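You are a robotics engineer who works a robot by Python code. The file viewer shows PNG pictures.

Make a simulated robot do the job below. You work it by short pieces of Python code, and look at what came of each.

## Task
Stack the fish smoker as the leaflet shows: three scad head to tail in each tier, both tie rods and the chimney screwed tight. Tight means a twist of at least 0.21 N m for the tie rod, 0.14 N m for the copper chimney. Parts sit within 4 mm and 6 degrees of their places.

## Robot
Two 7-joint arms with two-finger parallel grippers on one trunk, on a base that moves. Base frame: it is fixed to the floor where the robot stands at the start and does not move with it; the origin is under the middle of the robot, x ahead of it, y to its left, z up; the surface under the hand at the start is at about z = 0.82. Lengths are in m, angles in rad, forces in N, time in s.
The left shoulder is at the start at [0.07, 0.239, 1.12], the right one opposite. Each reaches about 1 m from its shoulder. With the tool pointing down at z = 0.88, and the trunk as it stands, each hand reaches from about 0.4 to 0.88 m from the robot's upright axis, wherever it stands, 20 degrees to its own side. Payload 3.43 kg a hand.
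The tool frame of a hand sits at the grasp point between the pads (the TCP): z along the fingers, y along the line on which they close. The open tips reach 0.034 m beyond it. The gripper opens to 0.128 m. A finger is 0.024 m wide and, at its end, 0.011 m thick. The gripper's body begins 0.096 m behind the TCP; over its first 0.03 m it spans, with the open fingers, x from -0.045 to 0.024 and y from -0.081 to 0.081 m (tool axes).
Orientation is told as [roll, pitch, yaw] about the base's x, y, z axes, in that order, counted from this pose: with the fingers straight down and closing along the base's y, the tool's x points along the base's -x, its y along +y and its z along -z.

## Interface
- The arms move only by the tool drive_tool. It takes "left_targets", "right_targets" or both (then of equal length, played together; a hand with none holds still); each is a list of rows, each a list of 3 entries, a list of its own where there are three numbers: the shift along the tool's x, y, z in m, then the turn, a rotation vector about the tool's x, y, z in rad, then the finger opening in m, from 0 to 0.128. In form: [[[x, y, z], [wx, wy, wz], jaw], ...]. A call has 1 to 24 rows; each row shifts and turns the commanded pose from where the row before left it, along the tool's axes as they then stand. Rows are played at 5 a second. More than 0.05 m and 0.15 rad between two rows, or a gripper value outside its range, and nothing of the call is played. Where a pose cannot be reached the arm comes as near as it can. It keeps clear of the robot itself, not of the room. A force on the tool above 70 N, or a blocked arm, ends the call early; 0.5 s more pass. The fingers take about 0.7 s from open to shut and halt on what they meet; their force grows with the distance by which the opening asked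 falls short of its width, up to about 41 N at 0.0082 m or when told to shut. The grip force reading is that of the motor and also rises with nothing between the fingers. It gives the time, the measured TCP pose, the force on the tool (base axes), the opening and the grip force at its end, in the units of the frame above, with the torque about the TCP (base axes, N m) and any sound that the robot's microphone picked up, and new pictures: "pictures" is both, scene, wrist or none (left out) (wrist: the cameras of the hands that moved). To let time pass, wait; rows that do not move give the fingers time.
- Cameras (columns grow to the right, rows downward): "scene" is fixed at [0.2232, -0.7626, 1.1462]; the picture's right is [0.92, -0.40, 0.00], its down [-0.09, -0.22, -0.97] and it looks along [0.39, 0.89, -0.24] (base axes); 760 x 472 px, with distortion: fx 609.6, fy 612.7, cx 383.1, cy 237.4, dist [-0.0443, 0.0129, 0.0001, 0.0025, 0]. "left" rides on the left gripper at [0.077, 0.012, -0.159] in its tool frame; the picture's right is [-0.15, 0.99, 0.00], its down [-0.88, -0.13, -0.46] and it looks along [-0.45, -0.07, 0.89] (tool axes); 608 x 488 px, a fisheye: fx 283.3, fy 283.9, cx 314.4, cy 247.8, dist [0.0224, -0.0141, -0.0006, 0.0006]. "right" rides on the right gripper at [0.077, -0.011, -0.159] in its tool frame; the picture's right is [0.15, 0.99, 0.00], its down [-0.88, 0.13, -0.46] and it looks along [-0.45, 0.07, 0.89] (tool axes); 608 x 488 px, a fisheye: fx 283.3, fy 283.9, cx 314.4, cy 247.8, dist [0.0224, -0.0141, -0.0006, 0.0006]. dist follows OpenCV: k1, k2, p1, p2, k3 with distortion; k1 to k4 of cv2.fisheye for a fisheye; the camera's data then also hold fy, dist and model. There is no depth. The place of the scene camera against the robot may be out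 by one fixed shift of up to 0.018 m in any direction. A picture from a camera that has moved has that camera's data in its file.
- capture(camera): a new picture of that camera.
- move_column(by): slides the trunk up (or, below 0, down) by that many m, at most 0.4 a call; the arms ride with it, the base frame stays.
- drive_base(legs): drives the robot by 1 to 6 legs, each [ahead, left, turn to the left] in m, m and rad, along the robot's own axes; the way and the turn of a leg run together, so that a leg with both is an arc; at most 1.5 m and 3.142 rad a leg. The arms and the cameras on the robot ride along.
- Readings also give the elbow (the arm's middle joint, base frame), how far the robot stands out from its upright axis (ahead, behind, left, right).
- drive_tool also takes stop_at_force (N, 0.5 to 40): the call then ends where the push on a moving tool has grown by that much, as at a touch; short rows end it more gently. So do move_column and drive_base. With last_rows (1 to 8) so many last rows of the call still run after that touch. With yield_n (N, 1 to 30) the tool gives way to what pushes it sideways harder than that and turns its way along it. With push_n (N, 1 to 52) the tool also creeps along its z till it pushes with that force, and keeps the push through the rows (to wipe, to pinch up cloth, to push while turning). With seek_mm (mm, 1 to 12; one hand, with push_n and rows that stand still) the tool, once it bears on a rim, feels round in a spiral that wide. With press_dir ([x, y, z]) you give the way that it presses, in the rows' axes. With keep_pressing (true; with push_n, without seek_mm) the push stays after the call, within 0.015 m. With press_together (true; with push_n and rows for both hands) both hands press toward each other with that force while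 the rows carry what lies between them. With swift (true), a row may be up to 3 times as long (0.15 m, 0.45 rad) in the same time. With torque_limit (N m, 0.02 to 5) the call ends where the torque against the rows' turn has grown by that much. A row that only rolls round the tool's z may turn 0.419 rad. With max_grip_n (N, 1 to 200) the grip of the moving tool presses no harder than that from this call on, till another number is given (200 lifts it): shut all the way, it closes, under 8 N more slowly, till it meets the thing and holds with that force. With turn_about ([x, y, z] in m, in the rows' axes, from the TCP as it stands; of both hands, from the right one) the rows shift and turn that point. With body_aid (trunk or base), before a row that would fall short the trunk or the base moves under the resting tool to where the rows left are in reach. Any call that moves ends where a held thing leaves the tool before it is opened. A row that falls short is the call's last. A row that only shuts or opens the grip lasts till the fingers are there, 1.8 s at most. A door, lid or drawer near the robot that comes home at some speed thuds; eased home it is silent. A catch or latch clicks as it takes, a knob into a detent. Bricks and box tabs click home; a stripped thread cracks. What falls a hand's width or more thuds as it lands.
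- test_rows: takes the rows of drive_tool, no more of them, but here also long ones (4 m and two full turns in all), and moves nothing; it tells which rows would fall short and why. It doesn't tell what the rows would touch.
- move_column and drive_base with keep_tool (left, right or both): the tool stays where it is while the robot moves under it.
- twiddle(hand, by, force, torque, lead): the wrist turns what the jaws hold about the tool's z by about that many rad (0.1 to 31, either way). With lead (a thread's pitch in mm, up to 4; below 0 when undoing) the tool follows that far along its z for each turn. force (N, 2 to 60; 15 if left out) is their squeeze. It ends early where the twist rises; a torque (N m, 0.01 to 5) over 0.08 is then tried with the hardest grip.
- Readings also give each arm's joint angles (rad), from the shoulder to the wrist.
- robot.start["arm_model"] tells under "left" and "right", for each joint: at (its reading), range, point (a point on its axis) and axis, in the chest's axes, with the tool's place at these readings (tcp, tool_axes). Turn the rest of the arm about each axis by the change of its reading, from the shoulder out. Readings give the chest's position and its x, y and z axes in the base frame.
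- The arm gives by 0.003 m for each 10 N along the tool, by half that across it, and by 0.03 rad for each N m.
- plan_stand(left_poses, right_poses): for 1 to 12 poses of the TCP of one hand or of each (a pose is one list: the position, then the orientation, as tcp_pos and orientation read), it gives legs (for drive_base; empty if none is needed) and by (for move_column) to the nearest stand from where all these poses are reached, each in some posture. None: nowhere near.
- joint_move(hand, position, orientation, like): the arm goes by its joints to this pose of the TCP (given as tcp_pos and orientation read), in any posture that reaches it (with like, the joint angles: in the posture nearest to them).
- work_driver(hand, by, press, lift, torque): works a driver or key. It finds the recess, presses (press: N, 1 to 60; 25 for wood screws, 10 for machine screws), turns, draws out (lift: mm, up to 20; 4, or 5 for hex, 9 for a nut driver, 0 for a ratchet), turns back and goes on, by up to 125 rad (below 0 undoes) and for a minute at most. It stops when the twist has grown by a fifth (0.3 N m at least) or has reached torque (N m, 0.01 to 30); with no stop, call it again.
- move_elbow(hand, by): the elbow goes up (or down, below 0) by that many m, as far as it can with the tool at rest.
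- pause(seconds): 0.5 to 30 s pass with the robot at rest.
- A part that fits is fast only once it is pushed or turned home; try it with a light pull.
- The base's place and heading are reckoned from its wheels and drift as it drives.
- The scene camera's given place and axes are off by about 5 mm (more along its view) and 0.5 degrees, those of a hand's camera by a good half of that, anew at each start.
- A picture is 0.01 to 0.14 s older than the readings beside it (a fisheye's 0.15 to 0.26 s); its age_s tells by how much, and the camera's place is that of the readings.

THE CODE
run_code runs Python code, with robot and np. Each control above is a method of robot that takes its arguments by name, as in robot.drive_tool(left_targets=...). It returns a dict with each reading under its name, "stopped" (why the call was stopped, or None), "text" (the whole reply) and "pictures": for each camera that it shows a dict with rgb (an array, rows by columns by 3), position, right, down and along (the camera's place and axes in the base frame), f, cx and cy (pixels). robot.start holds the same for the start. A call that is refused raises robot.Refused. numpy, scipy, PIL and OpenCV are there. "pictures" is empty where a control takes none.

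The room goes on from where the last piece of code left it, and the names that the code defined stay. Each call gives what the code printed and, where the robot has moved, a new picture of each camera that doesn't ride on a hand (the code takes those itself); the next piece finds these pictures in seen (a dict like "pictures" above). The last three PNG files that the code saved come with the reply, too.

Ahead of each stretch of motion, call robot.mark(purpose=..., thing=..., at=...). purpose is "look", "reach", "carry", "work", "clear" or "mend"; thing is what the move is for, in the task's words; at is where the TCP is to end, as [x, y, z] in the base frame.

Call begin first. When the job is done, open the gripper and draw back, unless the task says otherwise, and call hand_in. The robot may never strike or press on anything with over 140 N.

Request:
begin()

```text
The code runs in /workdir/runs/start0.
time_s: 0.0
left_tcp_pos: [0.4539, 0.4093, 1.1712]
left_orientation: [0.0, -0.001, 0.002]
left_contact_force: [-0.1, -0.2, 0.0]
left_torque: [0.01, -0.02, 0.0]
left_width: 0.1279
left_finger_force: 0.0
left_joint angles: [-0.199, 2.232, 0.518, 1.892, 2.26, -1.581, 0.569]
left_elbow: [0.1525, 0.5686, 1.3869]
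right_tcp_pos: [0.5907, -0.0647, 1.1262]
right_orientation: [-0.001, -0.001, -0.001]
right_contact_force: [-0.4, -0.4, -1.0]
right_torque: [-0.01, 0.0, 0.01]
right_width: 0.128
right_finger_force: 0.1
right_joint angles: [1.847, 0.351, -1.311, 1.545, -1.307, 1.92, -1.866]
right_elbow: [0.466, -0.3557, 1.2385]
trunk travel left (down, up): [-0.6, 0.34]
robot x, y, heading: [0.0008, -0.0002, 0.001]
stands out: [0.641, 0.299, 0.658, 0.433]
chest position: [0.0038, 0.0008, 1.1197]
chest axes: [[1.0, 0.0, -0.0036], [0.0, 1.0, -0.0012], [0.0036, 0.0012, 1.0]]
at 0 s; pictures: scene
```

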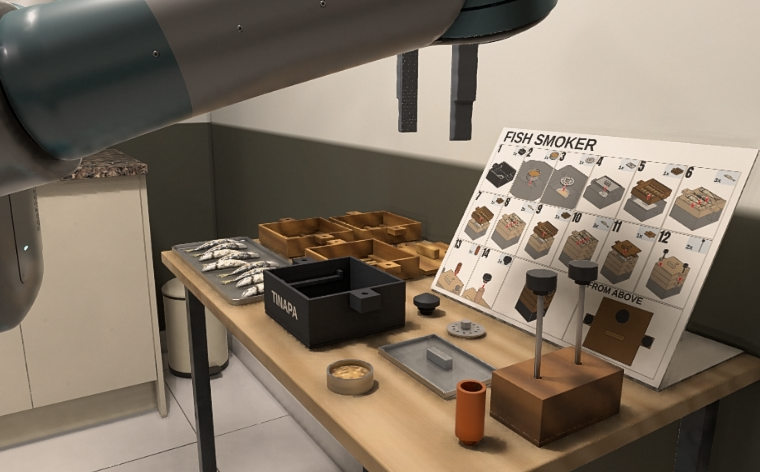

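```python
from PIL import Image
import cv2, json
print(robot.start.keys())
for k,v in robot.start.items():
    if k not in ('pictures','text'): print(k, v)
P={}
for c in ['scene','left','right']:
    r=robot.capture(camera=c)
    p=r['pictures'][c] if 'pictures' in r else r
    P[c]=p
    print(c,{k:v for k,v in p.items() if k!='rgb'})
    Image.fromarray(p['rgb']).resize((p['rgb'].shape[1]*2,p['rgb'].shape[0]*2),Image.LANCZOS).save(c+'.png')
```

```text
dict_keys(['stopped', 'text', 'time_s', 'left_tcp_pos', 'left_orientation', 'left_contact_force', 'left_torque', 'left_width', 'left_finger_force', 'left_joint angles', 'left_elbow', 'right_tcp_pos', 'right_orientation', 'right_contact_force', 'right_torque', 'right_width', 'right_finger_force', 'right_joint angles', 'right_elbow', 'trunk travel left (down, up)', 'robot x, y, heading', 'stands out', 'chest position', 'chest axes', 'pictures', 'arm_model'])
stopped None
time_s 0.0
left_tcp_pos [0.4539, 0.4093, 1.1712]
left_orientation [0.0, -0.001, 0.002]
left_contact_force [-0.1, -0.2, 0.0]
left_torque [0.01, -0.02, 0.0]
left_width 0.1279
left_finger_force 0.0
left_joint angles [-0.199, 2.232, 0.518, 1.892, 2.26, -1.581, 0.569]
left_elbow [0.1525, 0.5686, 1.3869]
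right_tcp_pos [0.5907, -0.0647, 1.1262]
right_orientation [-0.001, -0.001, -0.001]
right_contact_force [-0.4, -0.4, -1.0]
right_torque [-0.01, 0.0, 0.01]
right_width 0.128
right_finger_force 0.1
right_joint angles [1.847, 0.351, -1.311, 1.545, -1.307, 1.92, -1.866]
right_elbow [0.466, -0.3557, 1.2385]
trunk travel left (down, up) [-0.6, 0.34]
robot x, y, heading [0.0008, -0.0002, 0.001]
stands out [0.641, 0.299, 0.658, 0.433]
chest position [0.0038, 0.0008, 1.1197]
chest axes [[1.0, 0.0, -0.0036], [0.0, 1.0, -0.0012], [0.0036, 0.0012, 1.0]]
arm_model {'left': {'at': [-0.19809, 2.2314, 0.51871, 1.89211, 2.26072, -1.5804, 0.56915], 'range': [[-1.15192, 2.96706], [-0.40143, 2.56563], [-2.56563, 2.56563], [0.03491, 2.51327], [-2.86234, 2.86234], [-2.00713, 2.00713], [-3.00197, 3.00197]], 'point': [[0.066, 0.1619, 0.0008], [0.066, 0.2381, 0.0009], [0.0812, 0.3395, 0.0784], [0.1471, 0.5661, 0.2663], [0.2511, 0.5294, 0.2887], [0.444, 0.4063, 0.292], [0.4444, 0.4064, 0.237]], 'axis': [[0.0, -1.0, -0.0012], [0.9811, 0.0002, -0.1933], [-0.1186, -0.7889, -0.603], [0.3538, 0.5338, -0.768], [-0.8428, 0.538, -0.0144], [-0.538, -0.843, -0.005], [-0.0067, -0.0016, 1.0]], 'slides': [False, False, False, False, False, False, False], 'tcp': [0.4456, 0.4067, 0.056], 'tool_axes': [[-1.0, -0.0012, -0.0067], [-0.0012, 1.0, 0.0016], [0.0067, 0.0016, -1.0]]}, 'right': {'at': [1.84673, 0.35099, -1.31127, 1.54444, -1.3076, 1.92004, -1.86593], 'range': [[-1.15192, 2.96706], [-0.40143, 2.56563], [-2.56563, 2.56563], [0.03491, 2.51327], [-2.86234, 2.86234], [-2.00713, 2.00713], [-3.00197, 3.00197]], 'point': [[0.066, -0.1646, 0.0004], [0.066, -0.2408, 0.0003], [0.182, -0.285, 0.0335], [0.4608, -0.3586, 0.1222], [0.5193, -0.2739, 0.1676], [0.5816, -0.0684, 0.2469], [0.582, -0.0683, 0.1919]], 'axis': [[0.0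, -1.0, -0.0012], [0.2759, 0.0012, -0.9612], [0.9026, -0.3441, 0.2587], [-0.3515, -0.2422, 0.9043], [0.2722, 0.8978, 0.3462], [-0.9564, 0.2922, -0.0057], [0.0067, 0.0024, -1.0]], 'slides': [False, False, False, False, False, False, False], 'tcp': [0.5832, -0.0678, 0.0109], 'tool_axes': [[-1.0, 0.0013, -0.0067], [0.0013, 1.0, 0.0024], [0.0067, 0.0024, -1.0]]}}
scene {'position': array([ 0.2232, -0.7626,  1.1462]), 'right': array([ 0.9179, -0.3968,  0.    ]), 'down': array([-0.0939, -0.2173, -0.9716]), 'along': array([ 0.3855,  0.8918, -0.2367]), 'f': 609.6, 'cx': 383.1, 'cy': 237.4, 'fy': 612.7, 'dist': array([-0.0443,  0.0129,  0.0001,  0.0025,  0.    ]), 'model': 'radial', 'age_s': 0.038}
left {'position': array([0.3771, 0.4215, 1.3286]), 'right': array([ 1.456e-01,  9.894e-01, -9.000e-04]), 'down': array([ 0.8808, -0.1291,  0.4555]), 'along': array([ 0.4505, -0.0671, -0.8903]), 'f': 283.3, 'cx': 314.4, 'cy': 247.8, 'fy': 283.9, 'dist': array([ 0.0224, -0.0141, -0.0006,  0.0006]), 'model': 'fisheye', 'age_s': 0.187}
right {'position': array([ 0.5145, -0.0762,  1.285 ]), 'right': array([-1.445e-01,  9.895e-01, -1.000e-04]), 'down': array([0.8807, 0.1287, 0.4558]), 'along': array([ 0.451 ,  0.0657, -0.8901]), 'f': 283.3, 'cx': 314.4, 'cy': 247.8, 'fy': 283.9, 'dist': array([ 0.0224, -0.0141, -0.0006,  0.0006]), 'model': 'fisheye', 'age_s': 0.194}
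at 0 s; pictures: scene.png, left.png, right.png
```

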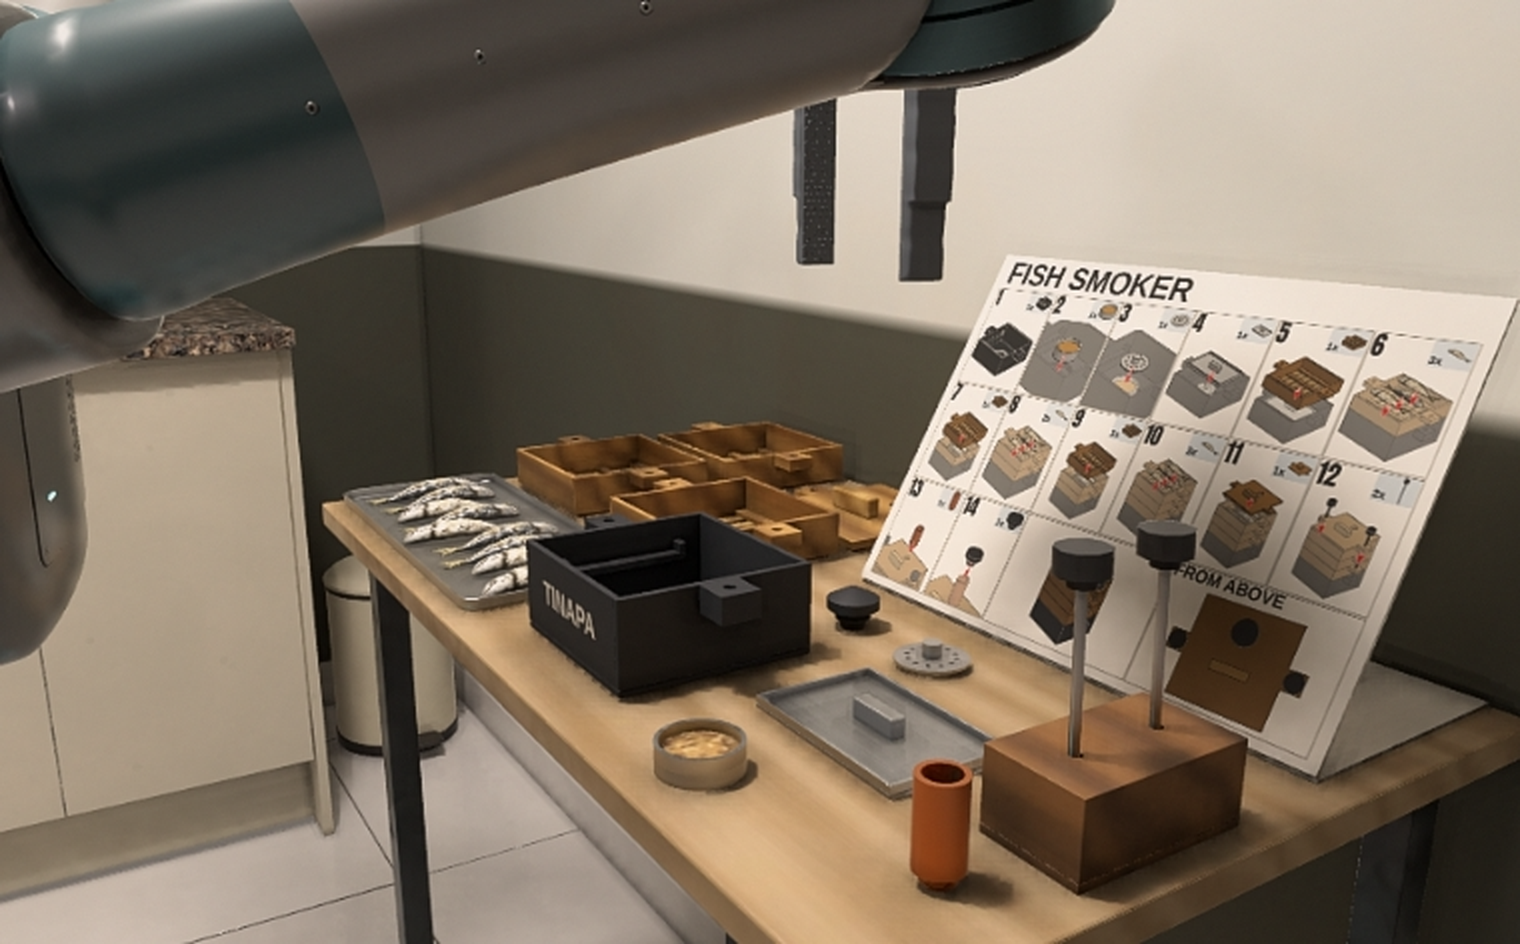

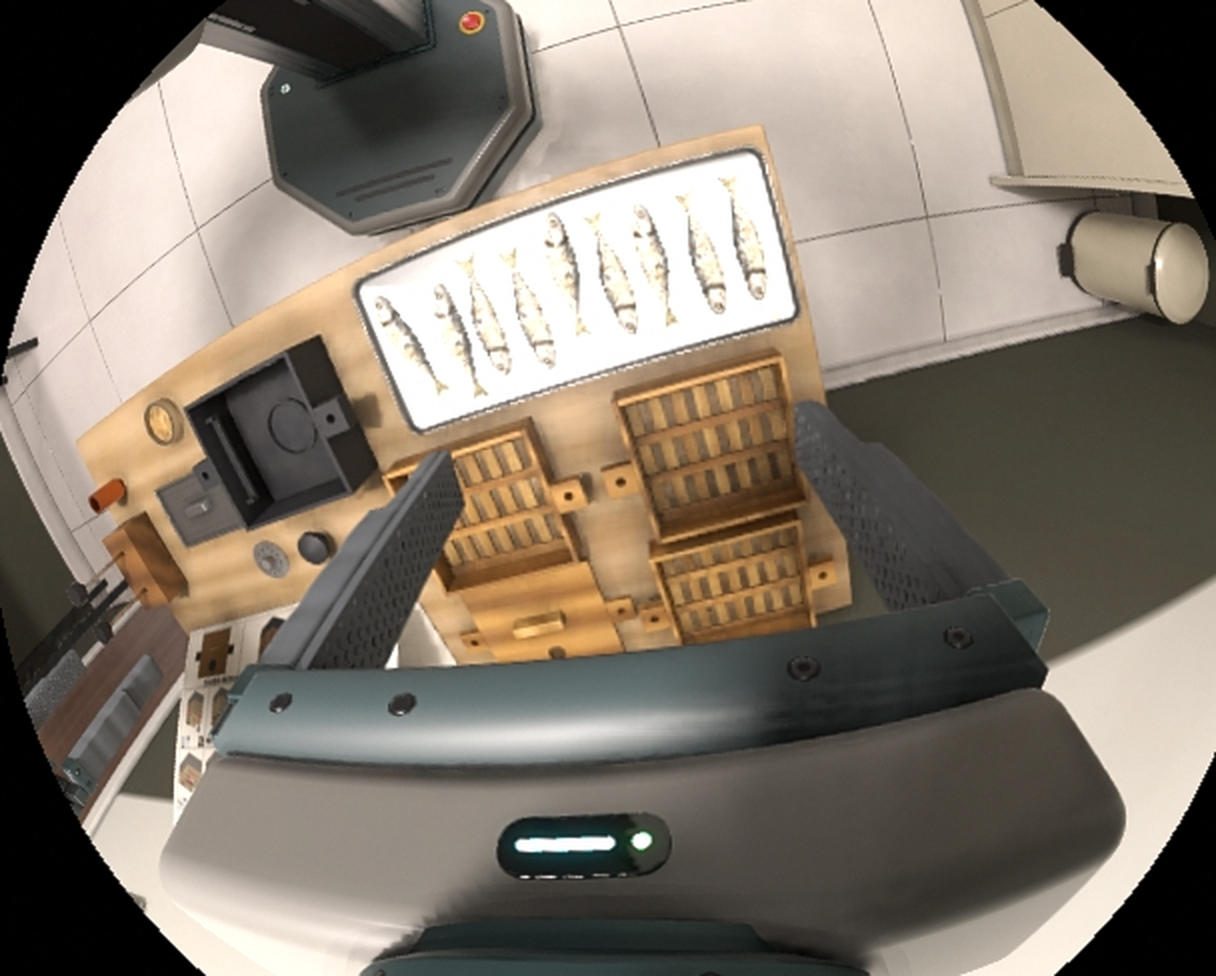

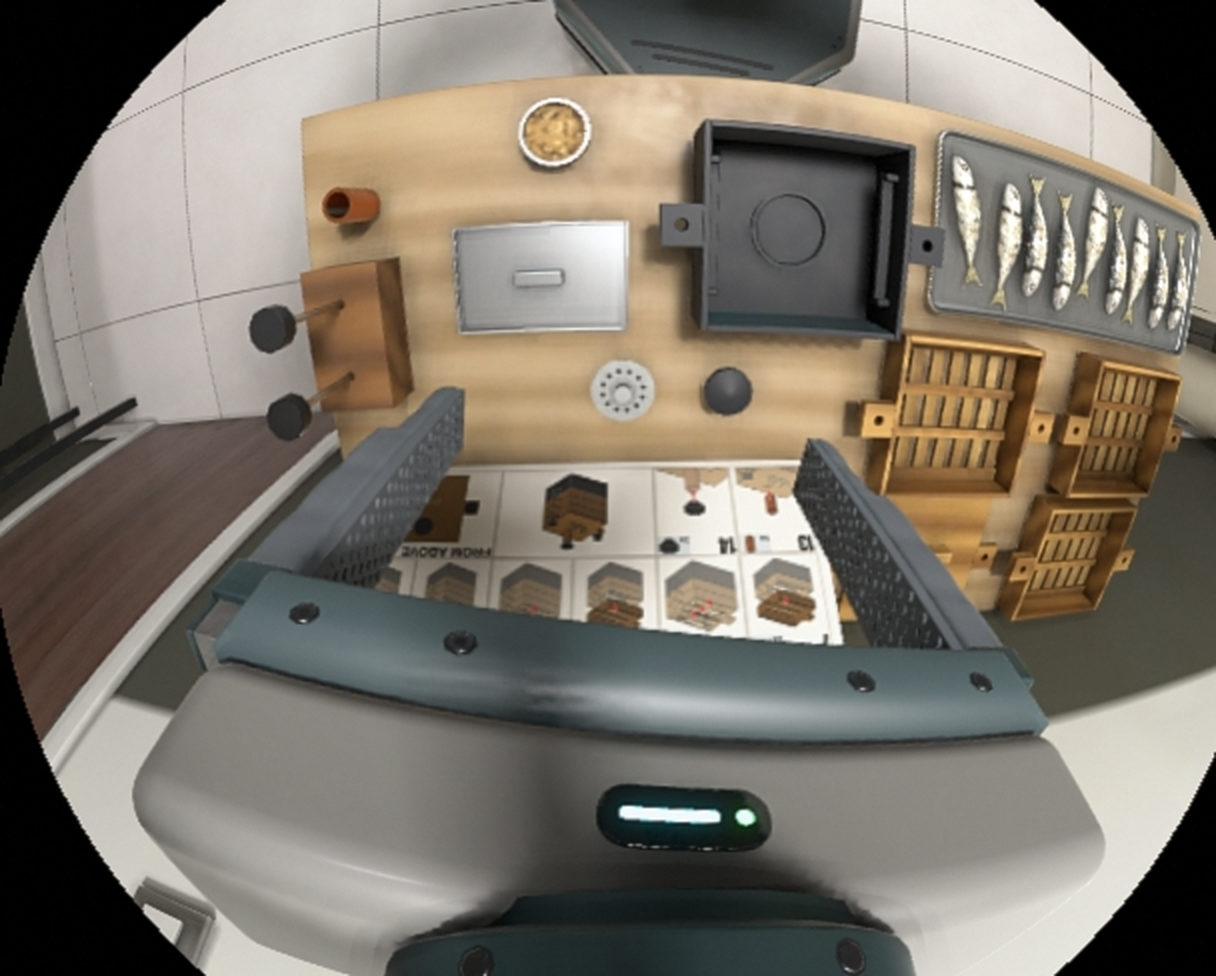

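```python
from scipy.spatial.transform import Rotation as Rot
def cap(c,n=1):
    acc=None
    for i in range(n):
        r=robot.capture(camera=c)
        p=r['pictures'][c] if 'pictures' in r else r
        acc=p['rgb'].astype(np.float32) if acc is None else acc+p['rgb']
    p=dict(p); p['rgb']=np.clip(acc/n+0.5,0,255).astype(np.uint8)
    return p
def camR(p):
    R=np.array([p['right'],p['down'],p['along']],float)
    U,S,Vt=np.linalg.svd(R); return U@Vt
def proj(p,X):
    X=np.asarray(X,float); sh=X.shape[:-1]
    q=(X.reshape(-1,3)-p['position'])@camR(p).T
    d=p['dist']
    if p['model']=='fisheye':
        r=np.hypot(q[:,0],q[:,1])+1e-12; th=np.arctan2(r,q[:,2])
        td=th*(1+d[0]*th**2+d[1]*th**4+d[2]*th**6+d[3]*th**8)
        x=q[:,0]/r*td; y=q[:,1]/r*td
    else:
        a=q[:,0]/q[:,2]; b=q[:,1]/q[:,2]; r2=a*a+b*b
        k=1+d[0]*r2+d[1]*r2**2+d[4]*r2**3
        x=a*k+2*d[2]*a*b+d[3]*(r2+2*a*a); y=b*k+d[2]*(r2+2*b*b)+2*d[3]*a*b
    return np.stack([p['f']*x+p['cx'],p['fy']*y+p['cy']],-1).reshape(sh+(2,))
def ray(p,uv):
    u,v=uv; x=(u-p['cx'])/p['f']; y=(v-p['cy'])/p['fy']; d=p['dist']
    if p['model']=='fisheye':
        td=np.hypot(x,y)+1e-12; th=td
        for i in range(20):
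            th=td/(1+d[0]*th**2+d[1]*th**4+d[2]*th**6+d[3]*th**8)
        q=np.array([np.sin(th)*x/td,np.sin(th)*y/td,np.cos(th)])
    else:
        a,b=x,y
        for i in range(20):
            r2=a*a+b*b;k=1+d[0]*r2+d[1]*r2**2+d[4]*r2**3
            a,b=(x-2*d[2]*a*b-d[3]*(r2+2*a*a))/k,(y-d[2]*(r2+2*b*b)-2*d[3]*a*b)/k
        q=np.array([a,b,1.]);q/=np.linalg.norm(q)
    return camR(p).T@q
def onz(p,uv,z):
    r=ray(p,uv); t=(z-p['position'][2])/r[2]; return p['position']+t*r
def tri(obs):
    A=np.zeros((3,3));b=np.zeros(3)
    for p,uv in obs:
        r=ray(p,uv);M=np.eye(3)-np.outer(r,r);A+=M;b+=M@p['position']
    X=np.linalg.solve(A,b)
    return X,[np.round(proj(p,X)-np.array(uv),1) for p,uv in obs]
def crop(p,box,s,name,gain=1,gamma=1,grid=True):
    x0,y0,x1,y1=box
    im=p['rgb'][y0:y1,x0:x1].astype(np.float32)/255
    im=(np.clip(im*gain,0,1)**gamma*255).astype(np.uint8)
    im=cv2.resize(im,None,fx=s,fy=s,interpolation=cv2.INTER_CUBIC)
    if grid:
        st=10 if s>=6 else 20
        for x in range((x0//st+1)*st,x1,st):
            X=int((x-x0+0.5)*s); cv2.line(im,(X,0),(X,8),(255,0,0),1); cv2.putText(im,str(x),(X-12,20),0,0.4,(255,0,0),1)
        for y in range((y0//st+1)*st,y1,st):
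            Y=int((y-y0+0.5)*s); cv2.line(im,(0,Y),(8,Y),(255,0,0),1); cv2.putText(im,str(y),(10,Y+4),0,0.4,(255,0,0),1)
    if name: Image.fromarray(im).save(name)
    return im
S0=cap('scene',8);L0=cap('left',6);R0=cap('right',6)
src=np.float32([[503,127],[759,149],[660,389],[431,290]])
dst=np.float32([[0,0],[1600,0],[1600,1100],[0,1100]])
H=cv2.getPerspectiveTransform(src,dst)
im=cv2.warpPerspective(S0['rgb'],H,(1600,1100),flags=cv2.INTER_LANCZOS4)
Image.fromarray(im).save('leaf.png')
crop(R0,(190,220,440,330),6,'leafR.png')
```

```text
at 0 s; pictures: leaf.png, leafR.png
```

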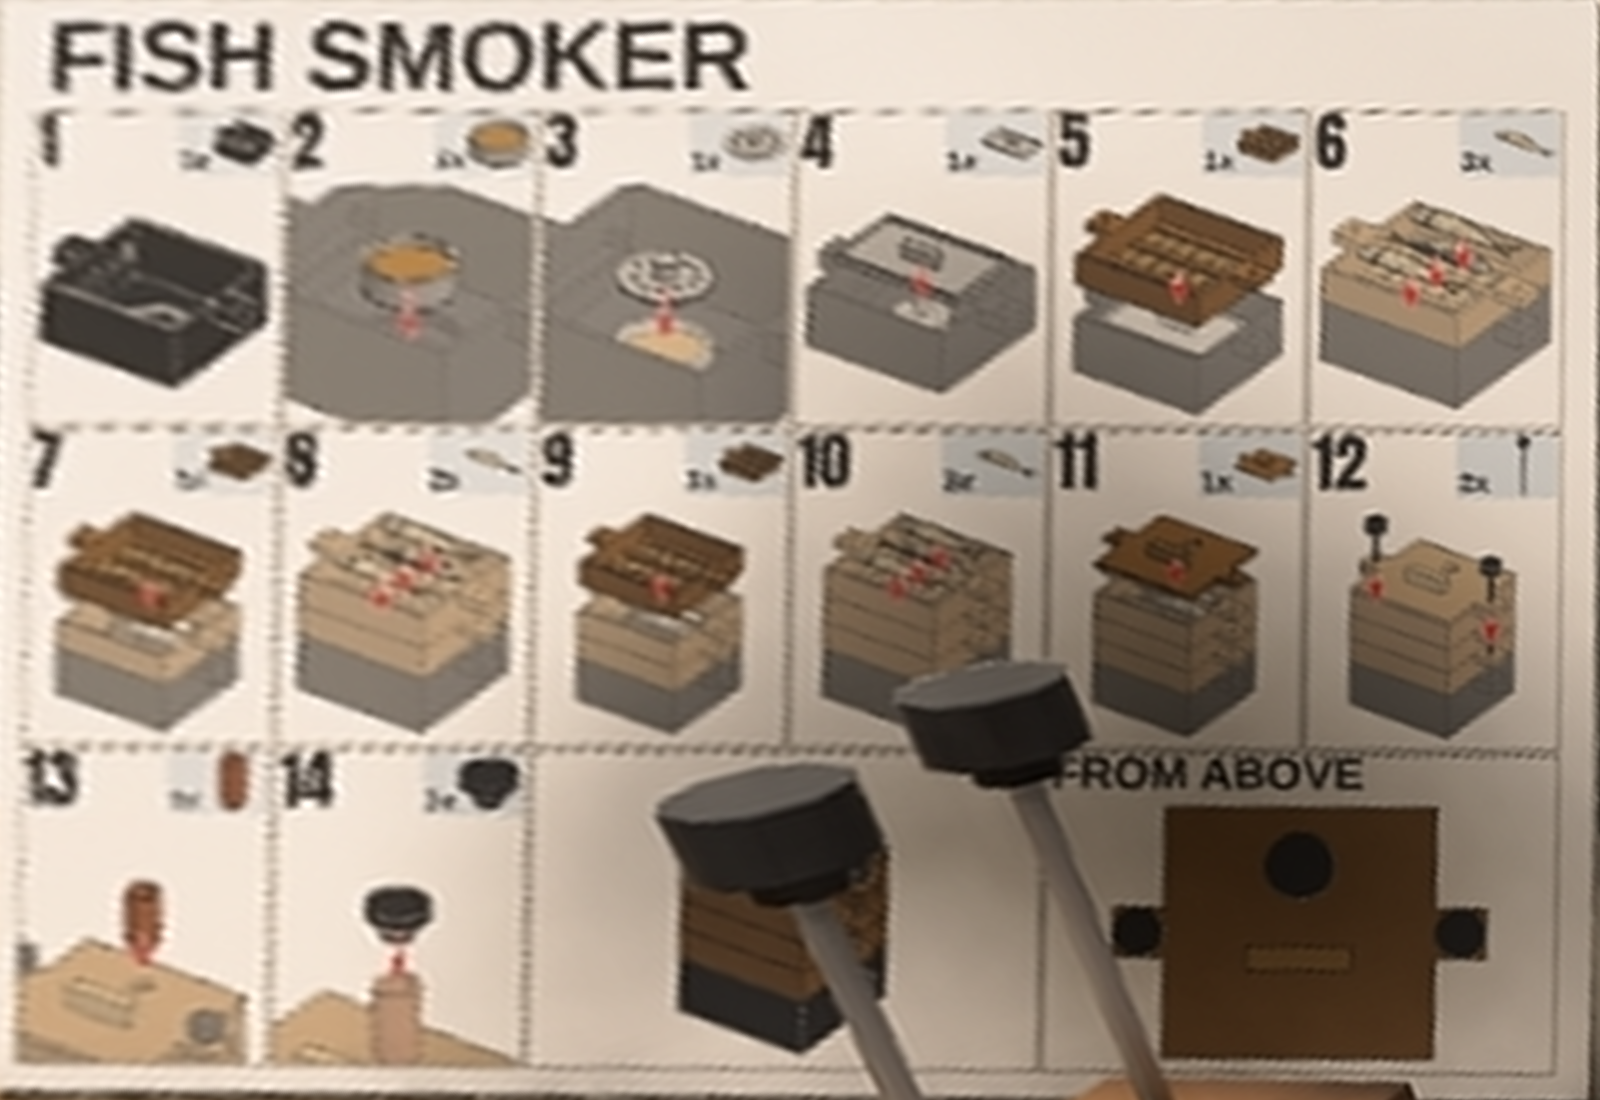

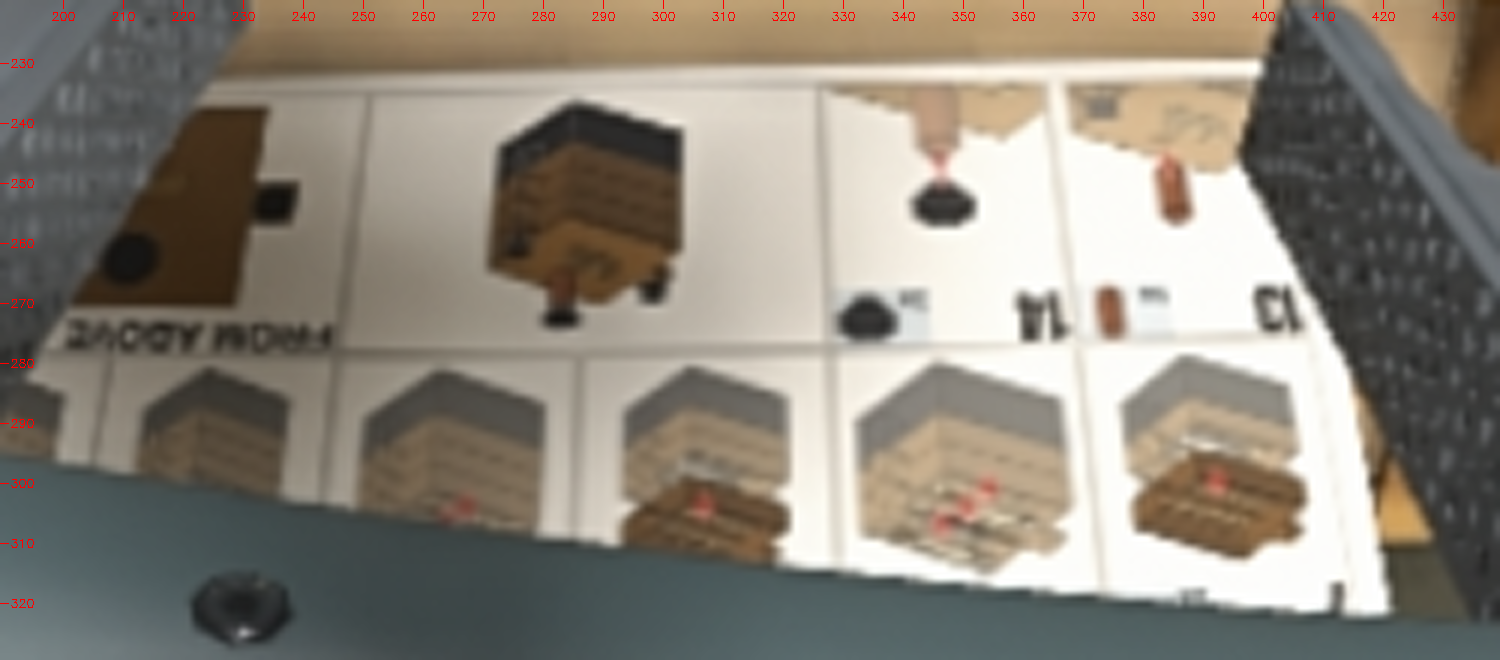

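```python
def ortho(p,xr,yr,z,res=0.001,name=None,gamma=1,gain=1,tick=0.02,lines=False):
    # picture: up = +x, left = +y
    xs=np.arange(xr[1],xr[0],-res); ys=np.arange(yr[1],yr[0],-res)
    Y,X=np.meshgrid(ys,xs); W=np.stack([X,Y,np.full_like(X,z)],-1)
    uv=proj(p,W).astype(np.float32)
    im=cv2.remap(p['rgb'],uv[...,0],uv[...,1],cv2.INTER_CUBIC)
    im=(np.clip(im/255.*gain,0,1)**gamma*255).astype(np.uint8)
    if tick:
        for x in np.arange(np.ceil(xr[0]/tick)*tick,xr[1],tick):
            r=int(round((xr[1]-x)/res)); cv2.line(im,(0,r),(im.shape[1] if lines else 8,r),(255,0,0),1); cv2.putText(im,'%.0f'%(x*1000),(10,r+4),0,0.4,(255,0,0),1)
        for y in np.arange(np.ceil(yr[0]/tick)*tick,yr[1],tick):
            c=int(round((yr[1]-y)/res)); cv2.line(im,(c,0),(c,im.shape[0] if lines else 8),(255,0,0),1); cv2.putText(im,'%.0f'%(y*1000),(c-12,20),0,0.4,(255,0,0),1)
    if name: Image.fromarray(im).save(name)
    return im
ortho(R0,(0.28,0.92),(-0.48,0.72),0.82,0.00075,'oR.png',tick=0.05)
ortho(L0,(0.28,0.92),(-0.48,0.72),0.82,0.00075,'oL.png',tick=0.05)
crop(S0,(160,190,470,410),5,'s1.png',gamma=0.7)
```

```text
at 0 s; pictures: oR.png, oL.png, s1.png
```

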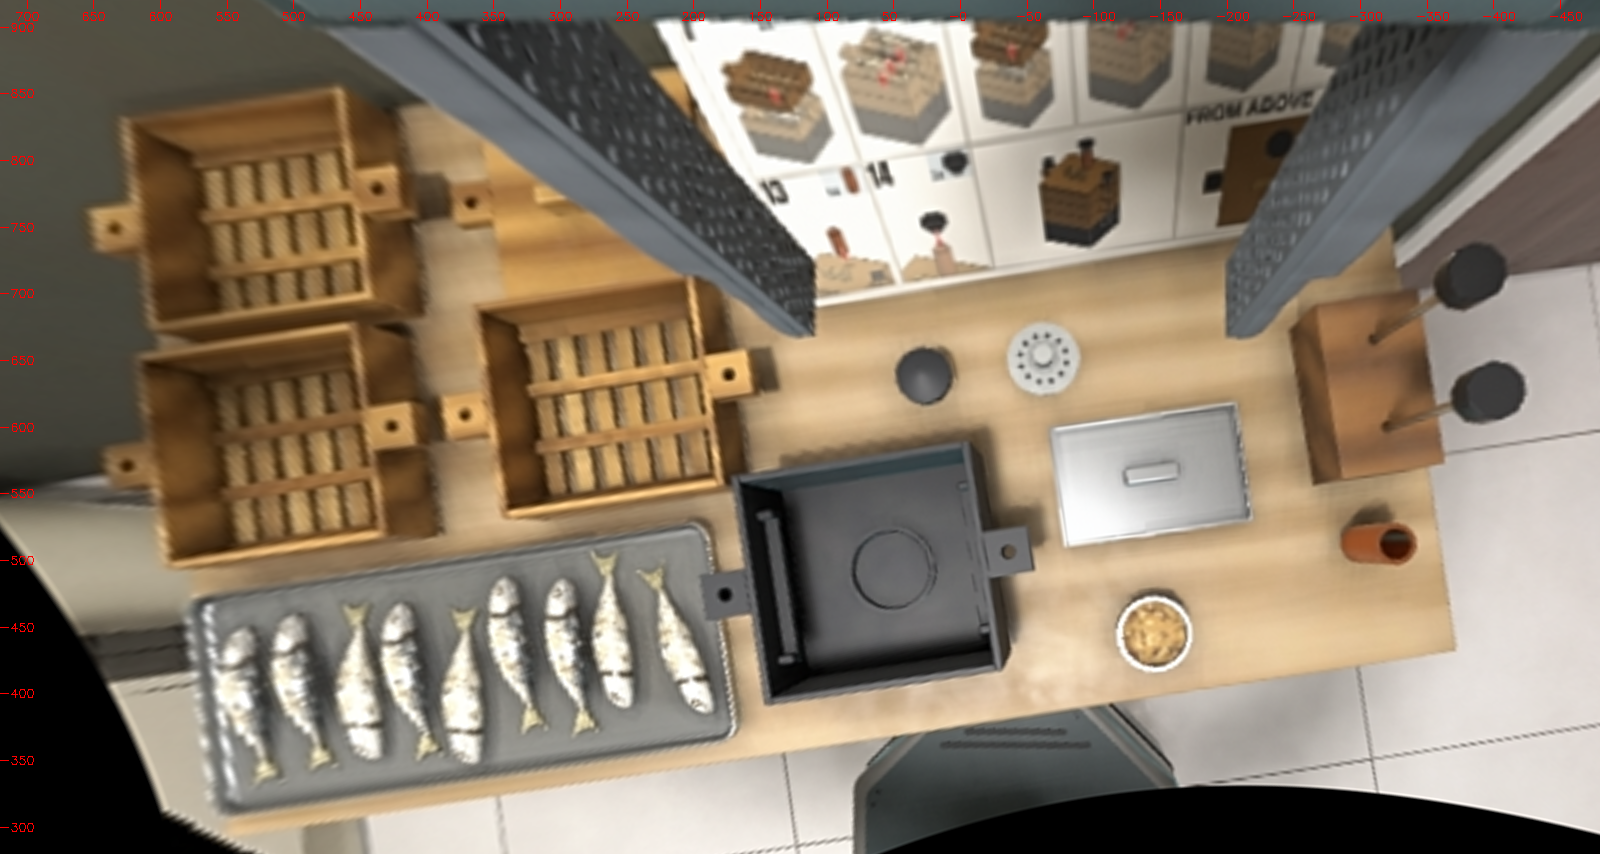

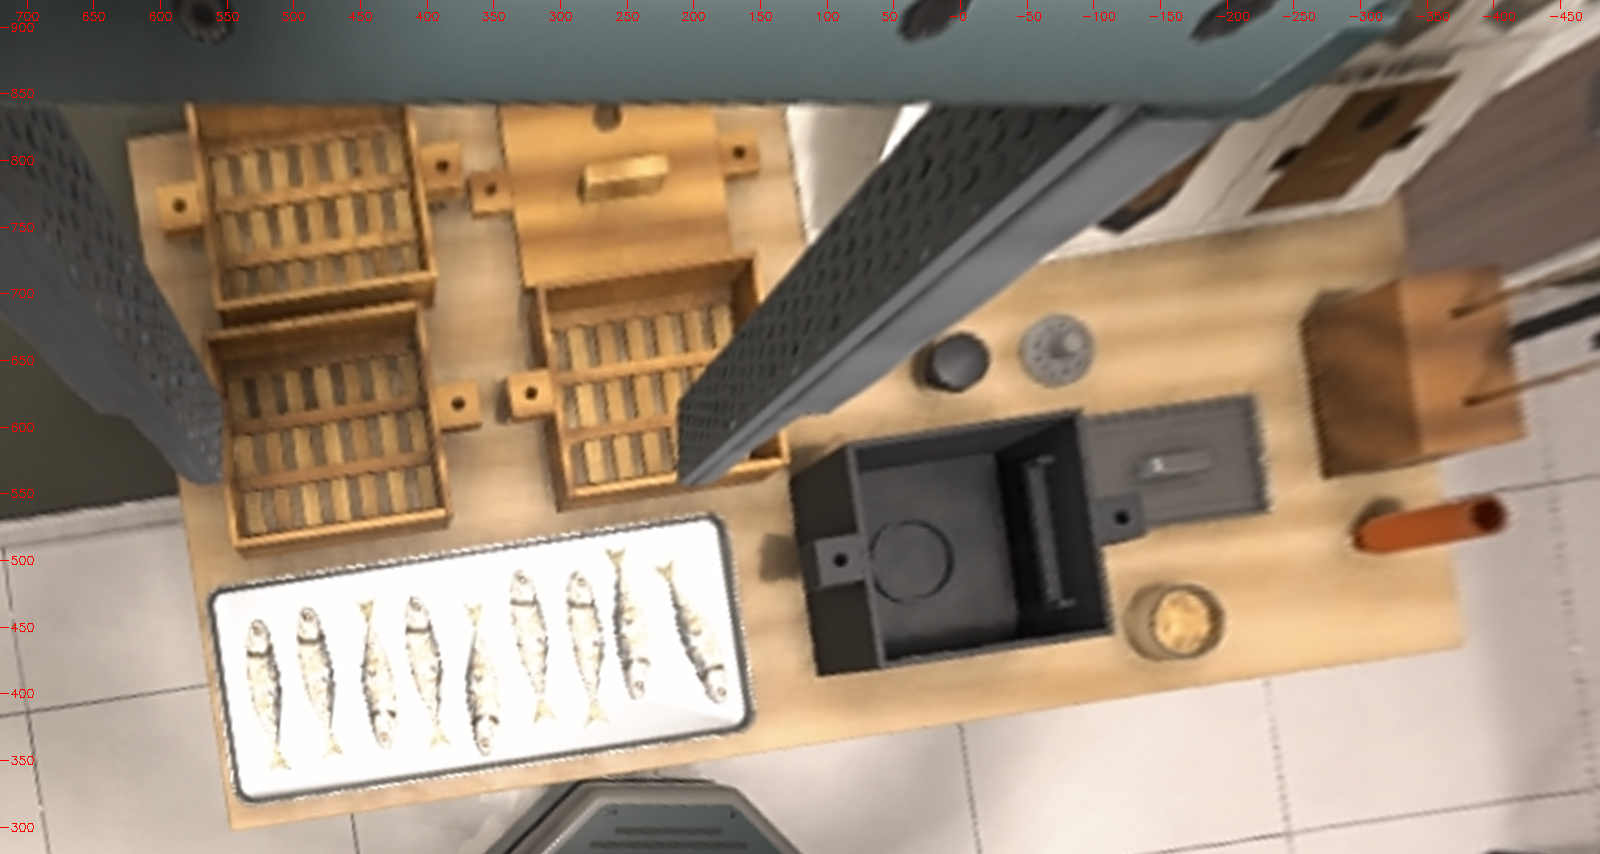

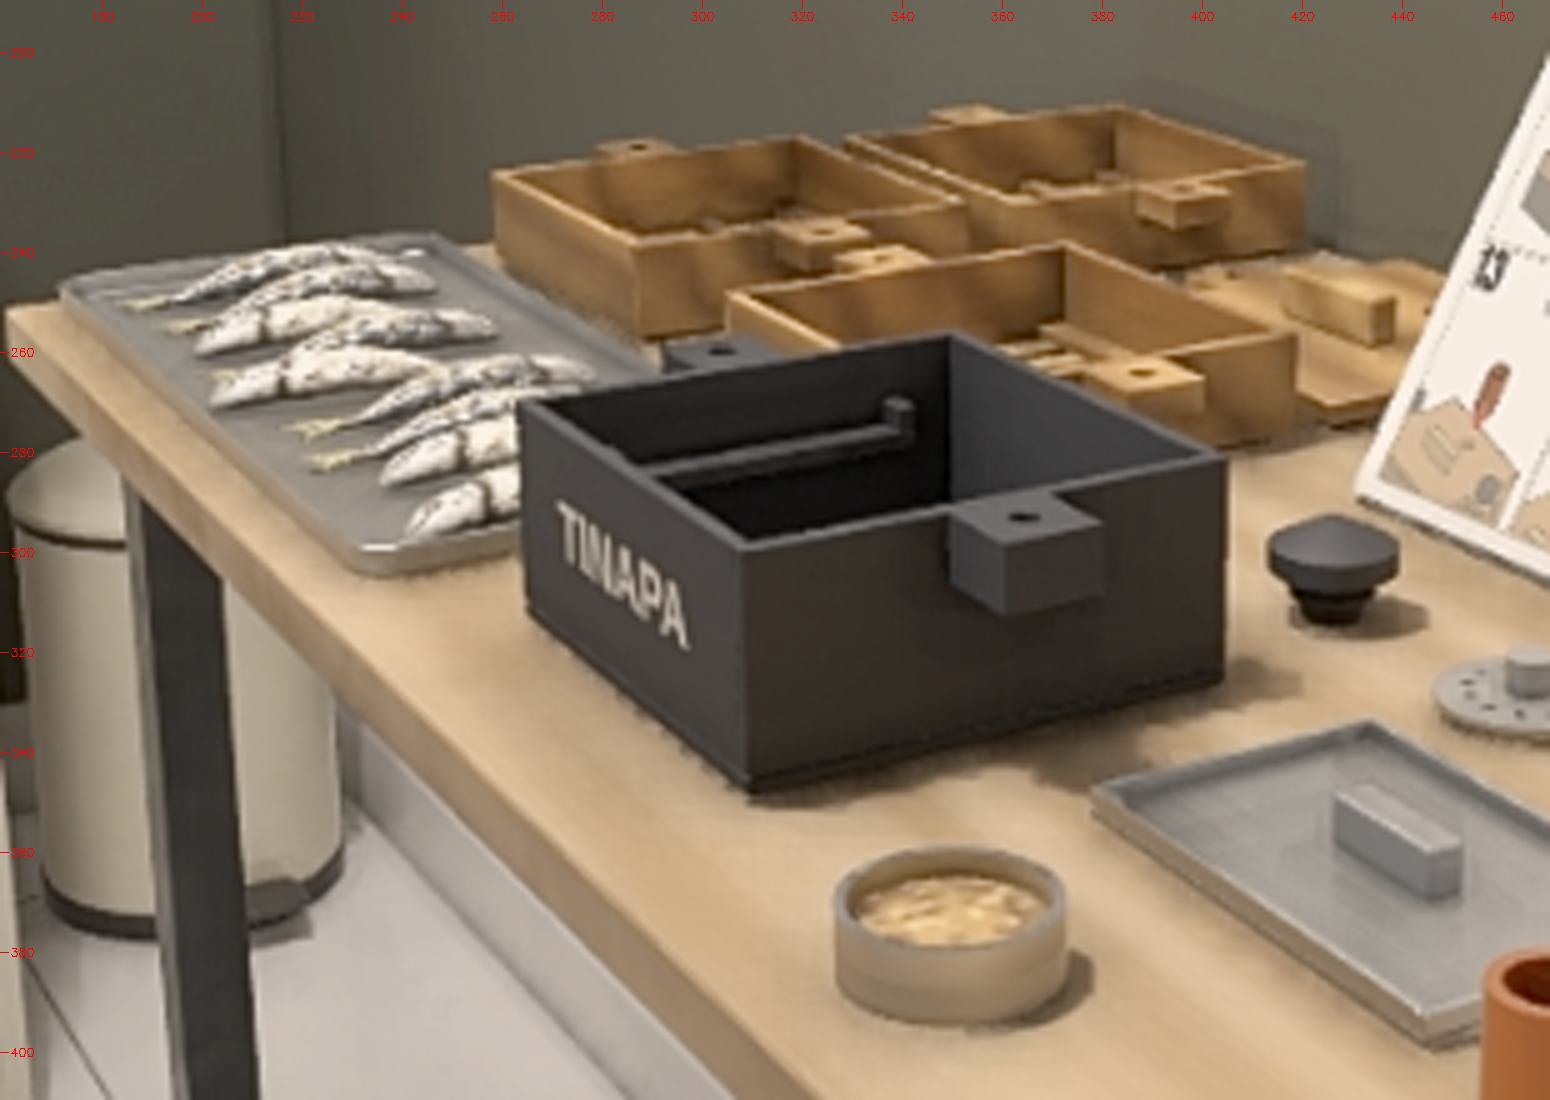

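```python
crop(R0,(320,45,490,185),8,'a.png',gamma=0.6)
crop(L0,(60,155,210,300),8,'b.png',gamma=0.6)
crop(S0,(400,250,640,460),6,'c.png',gamma=0.7)
```

```text
at 0 s; pictures: a.png, b.png, c.png
```

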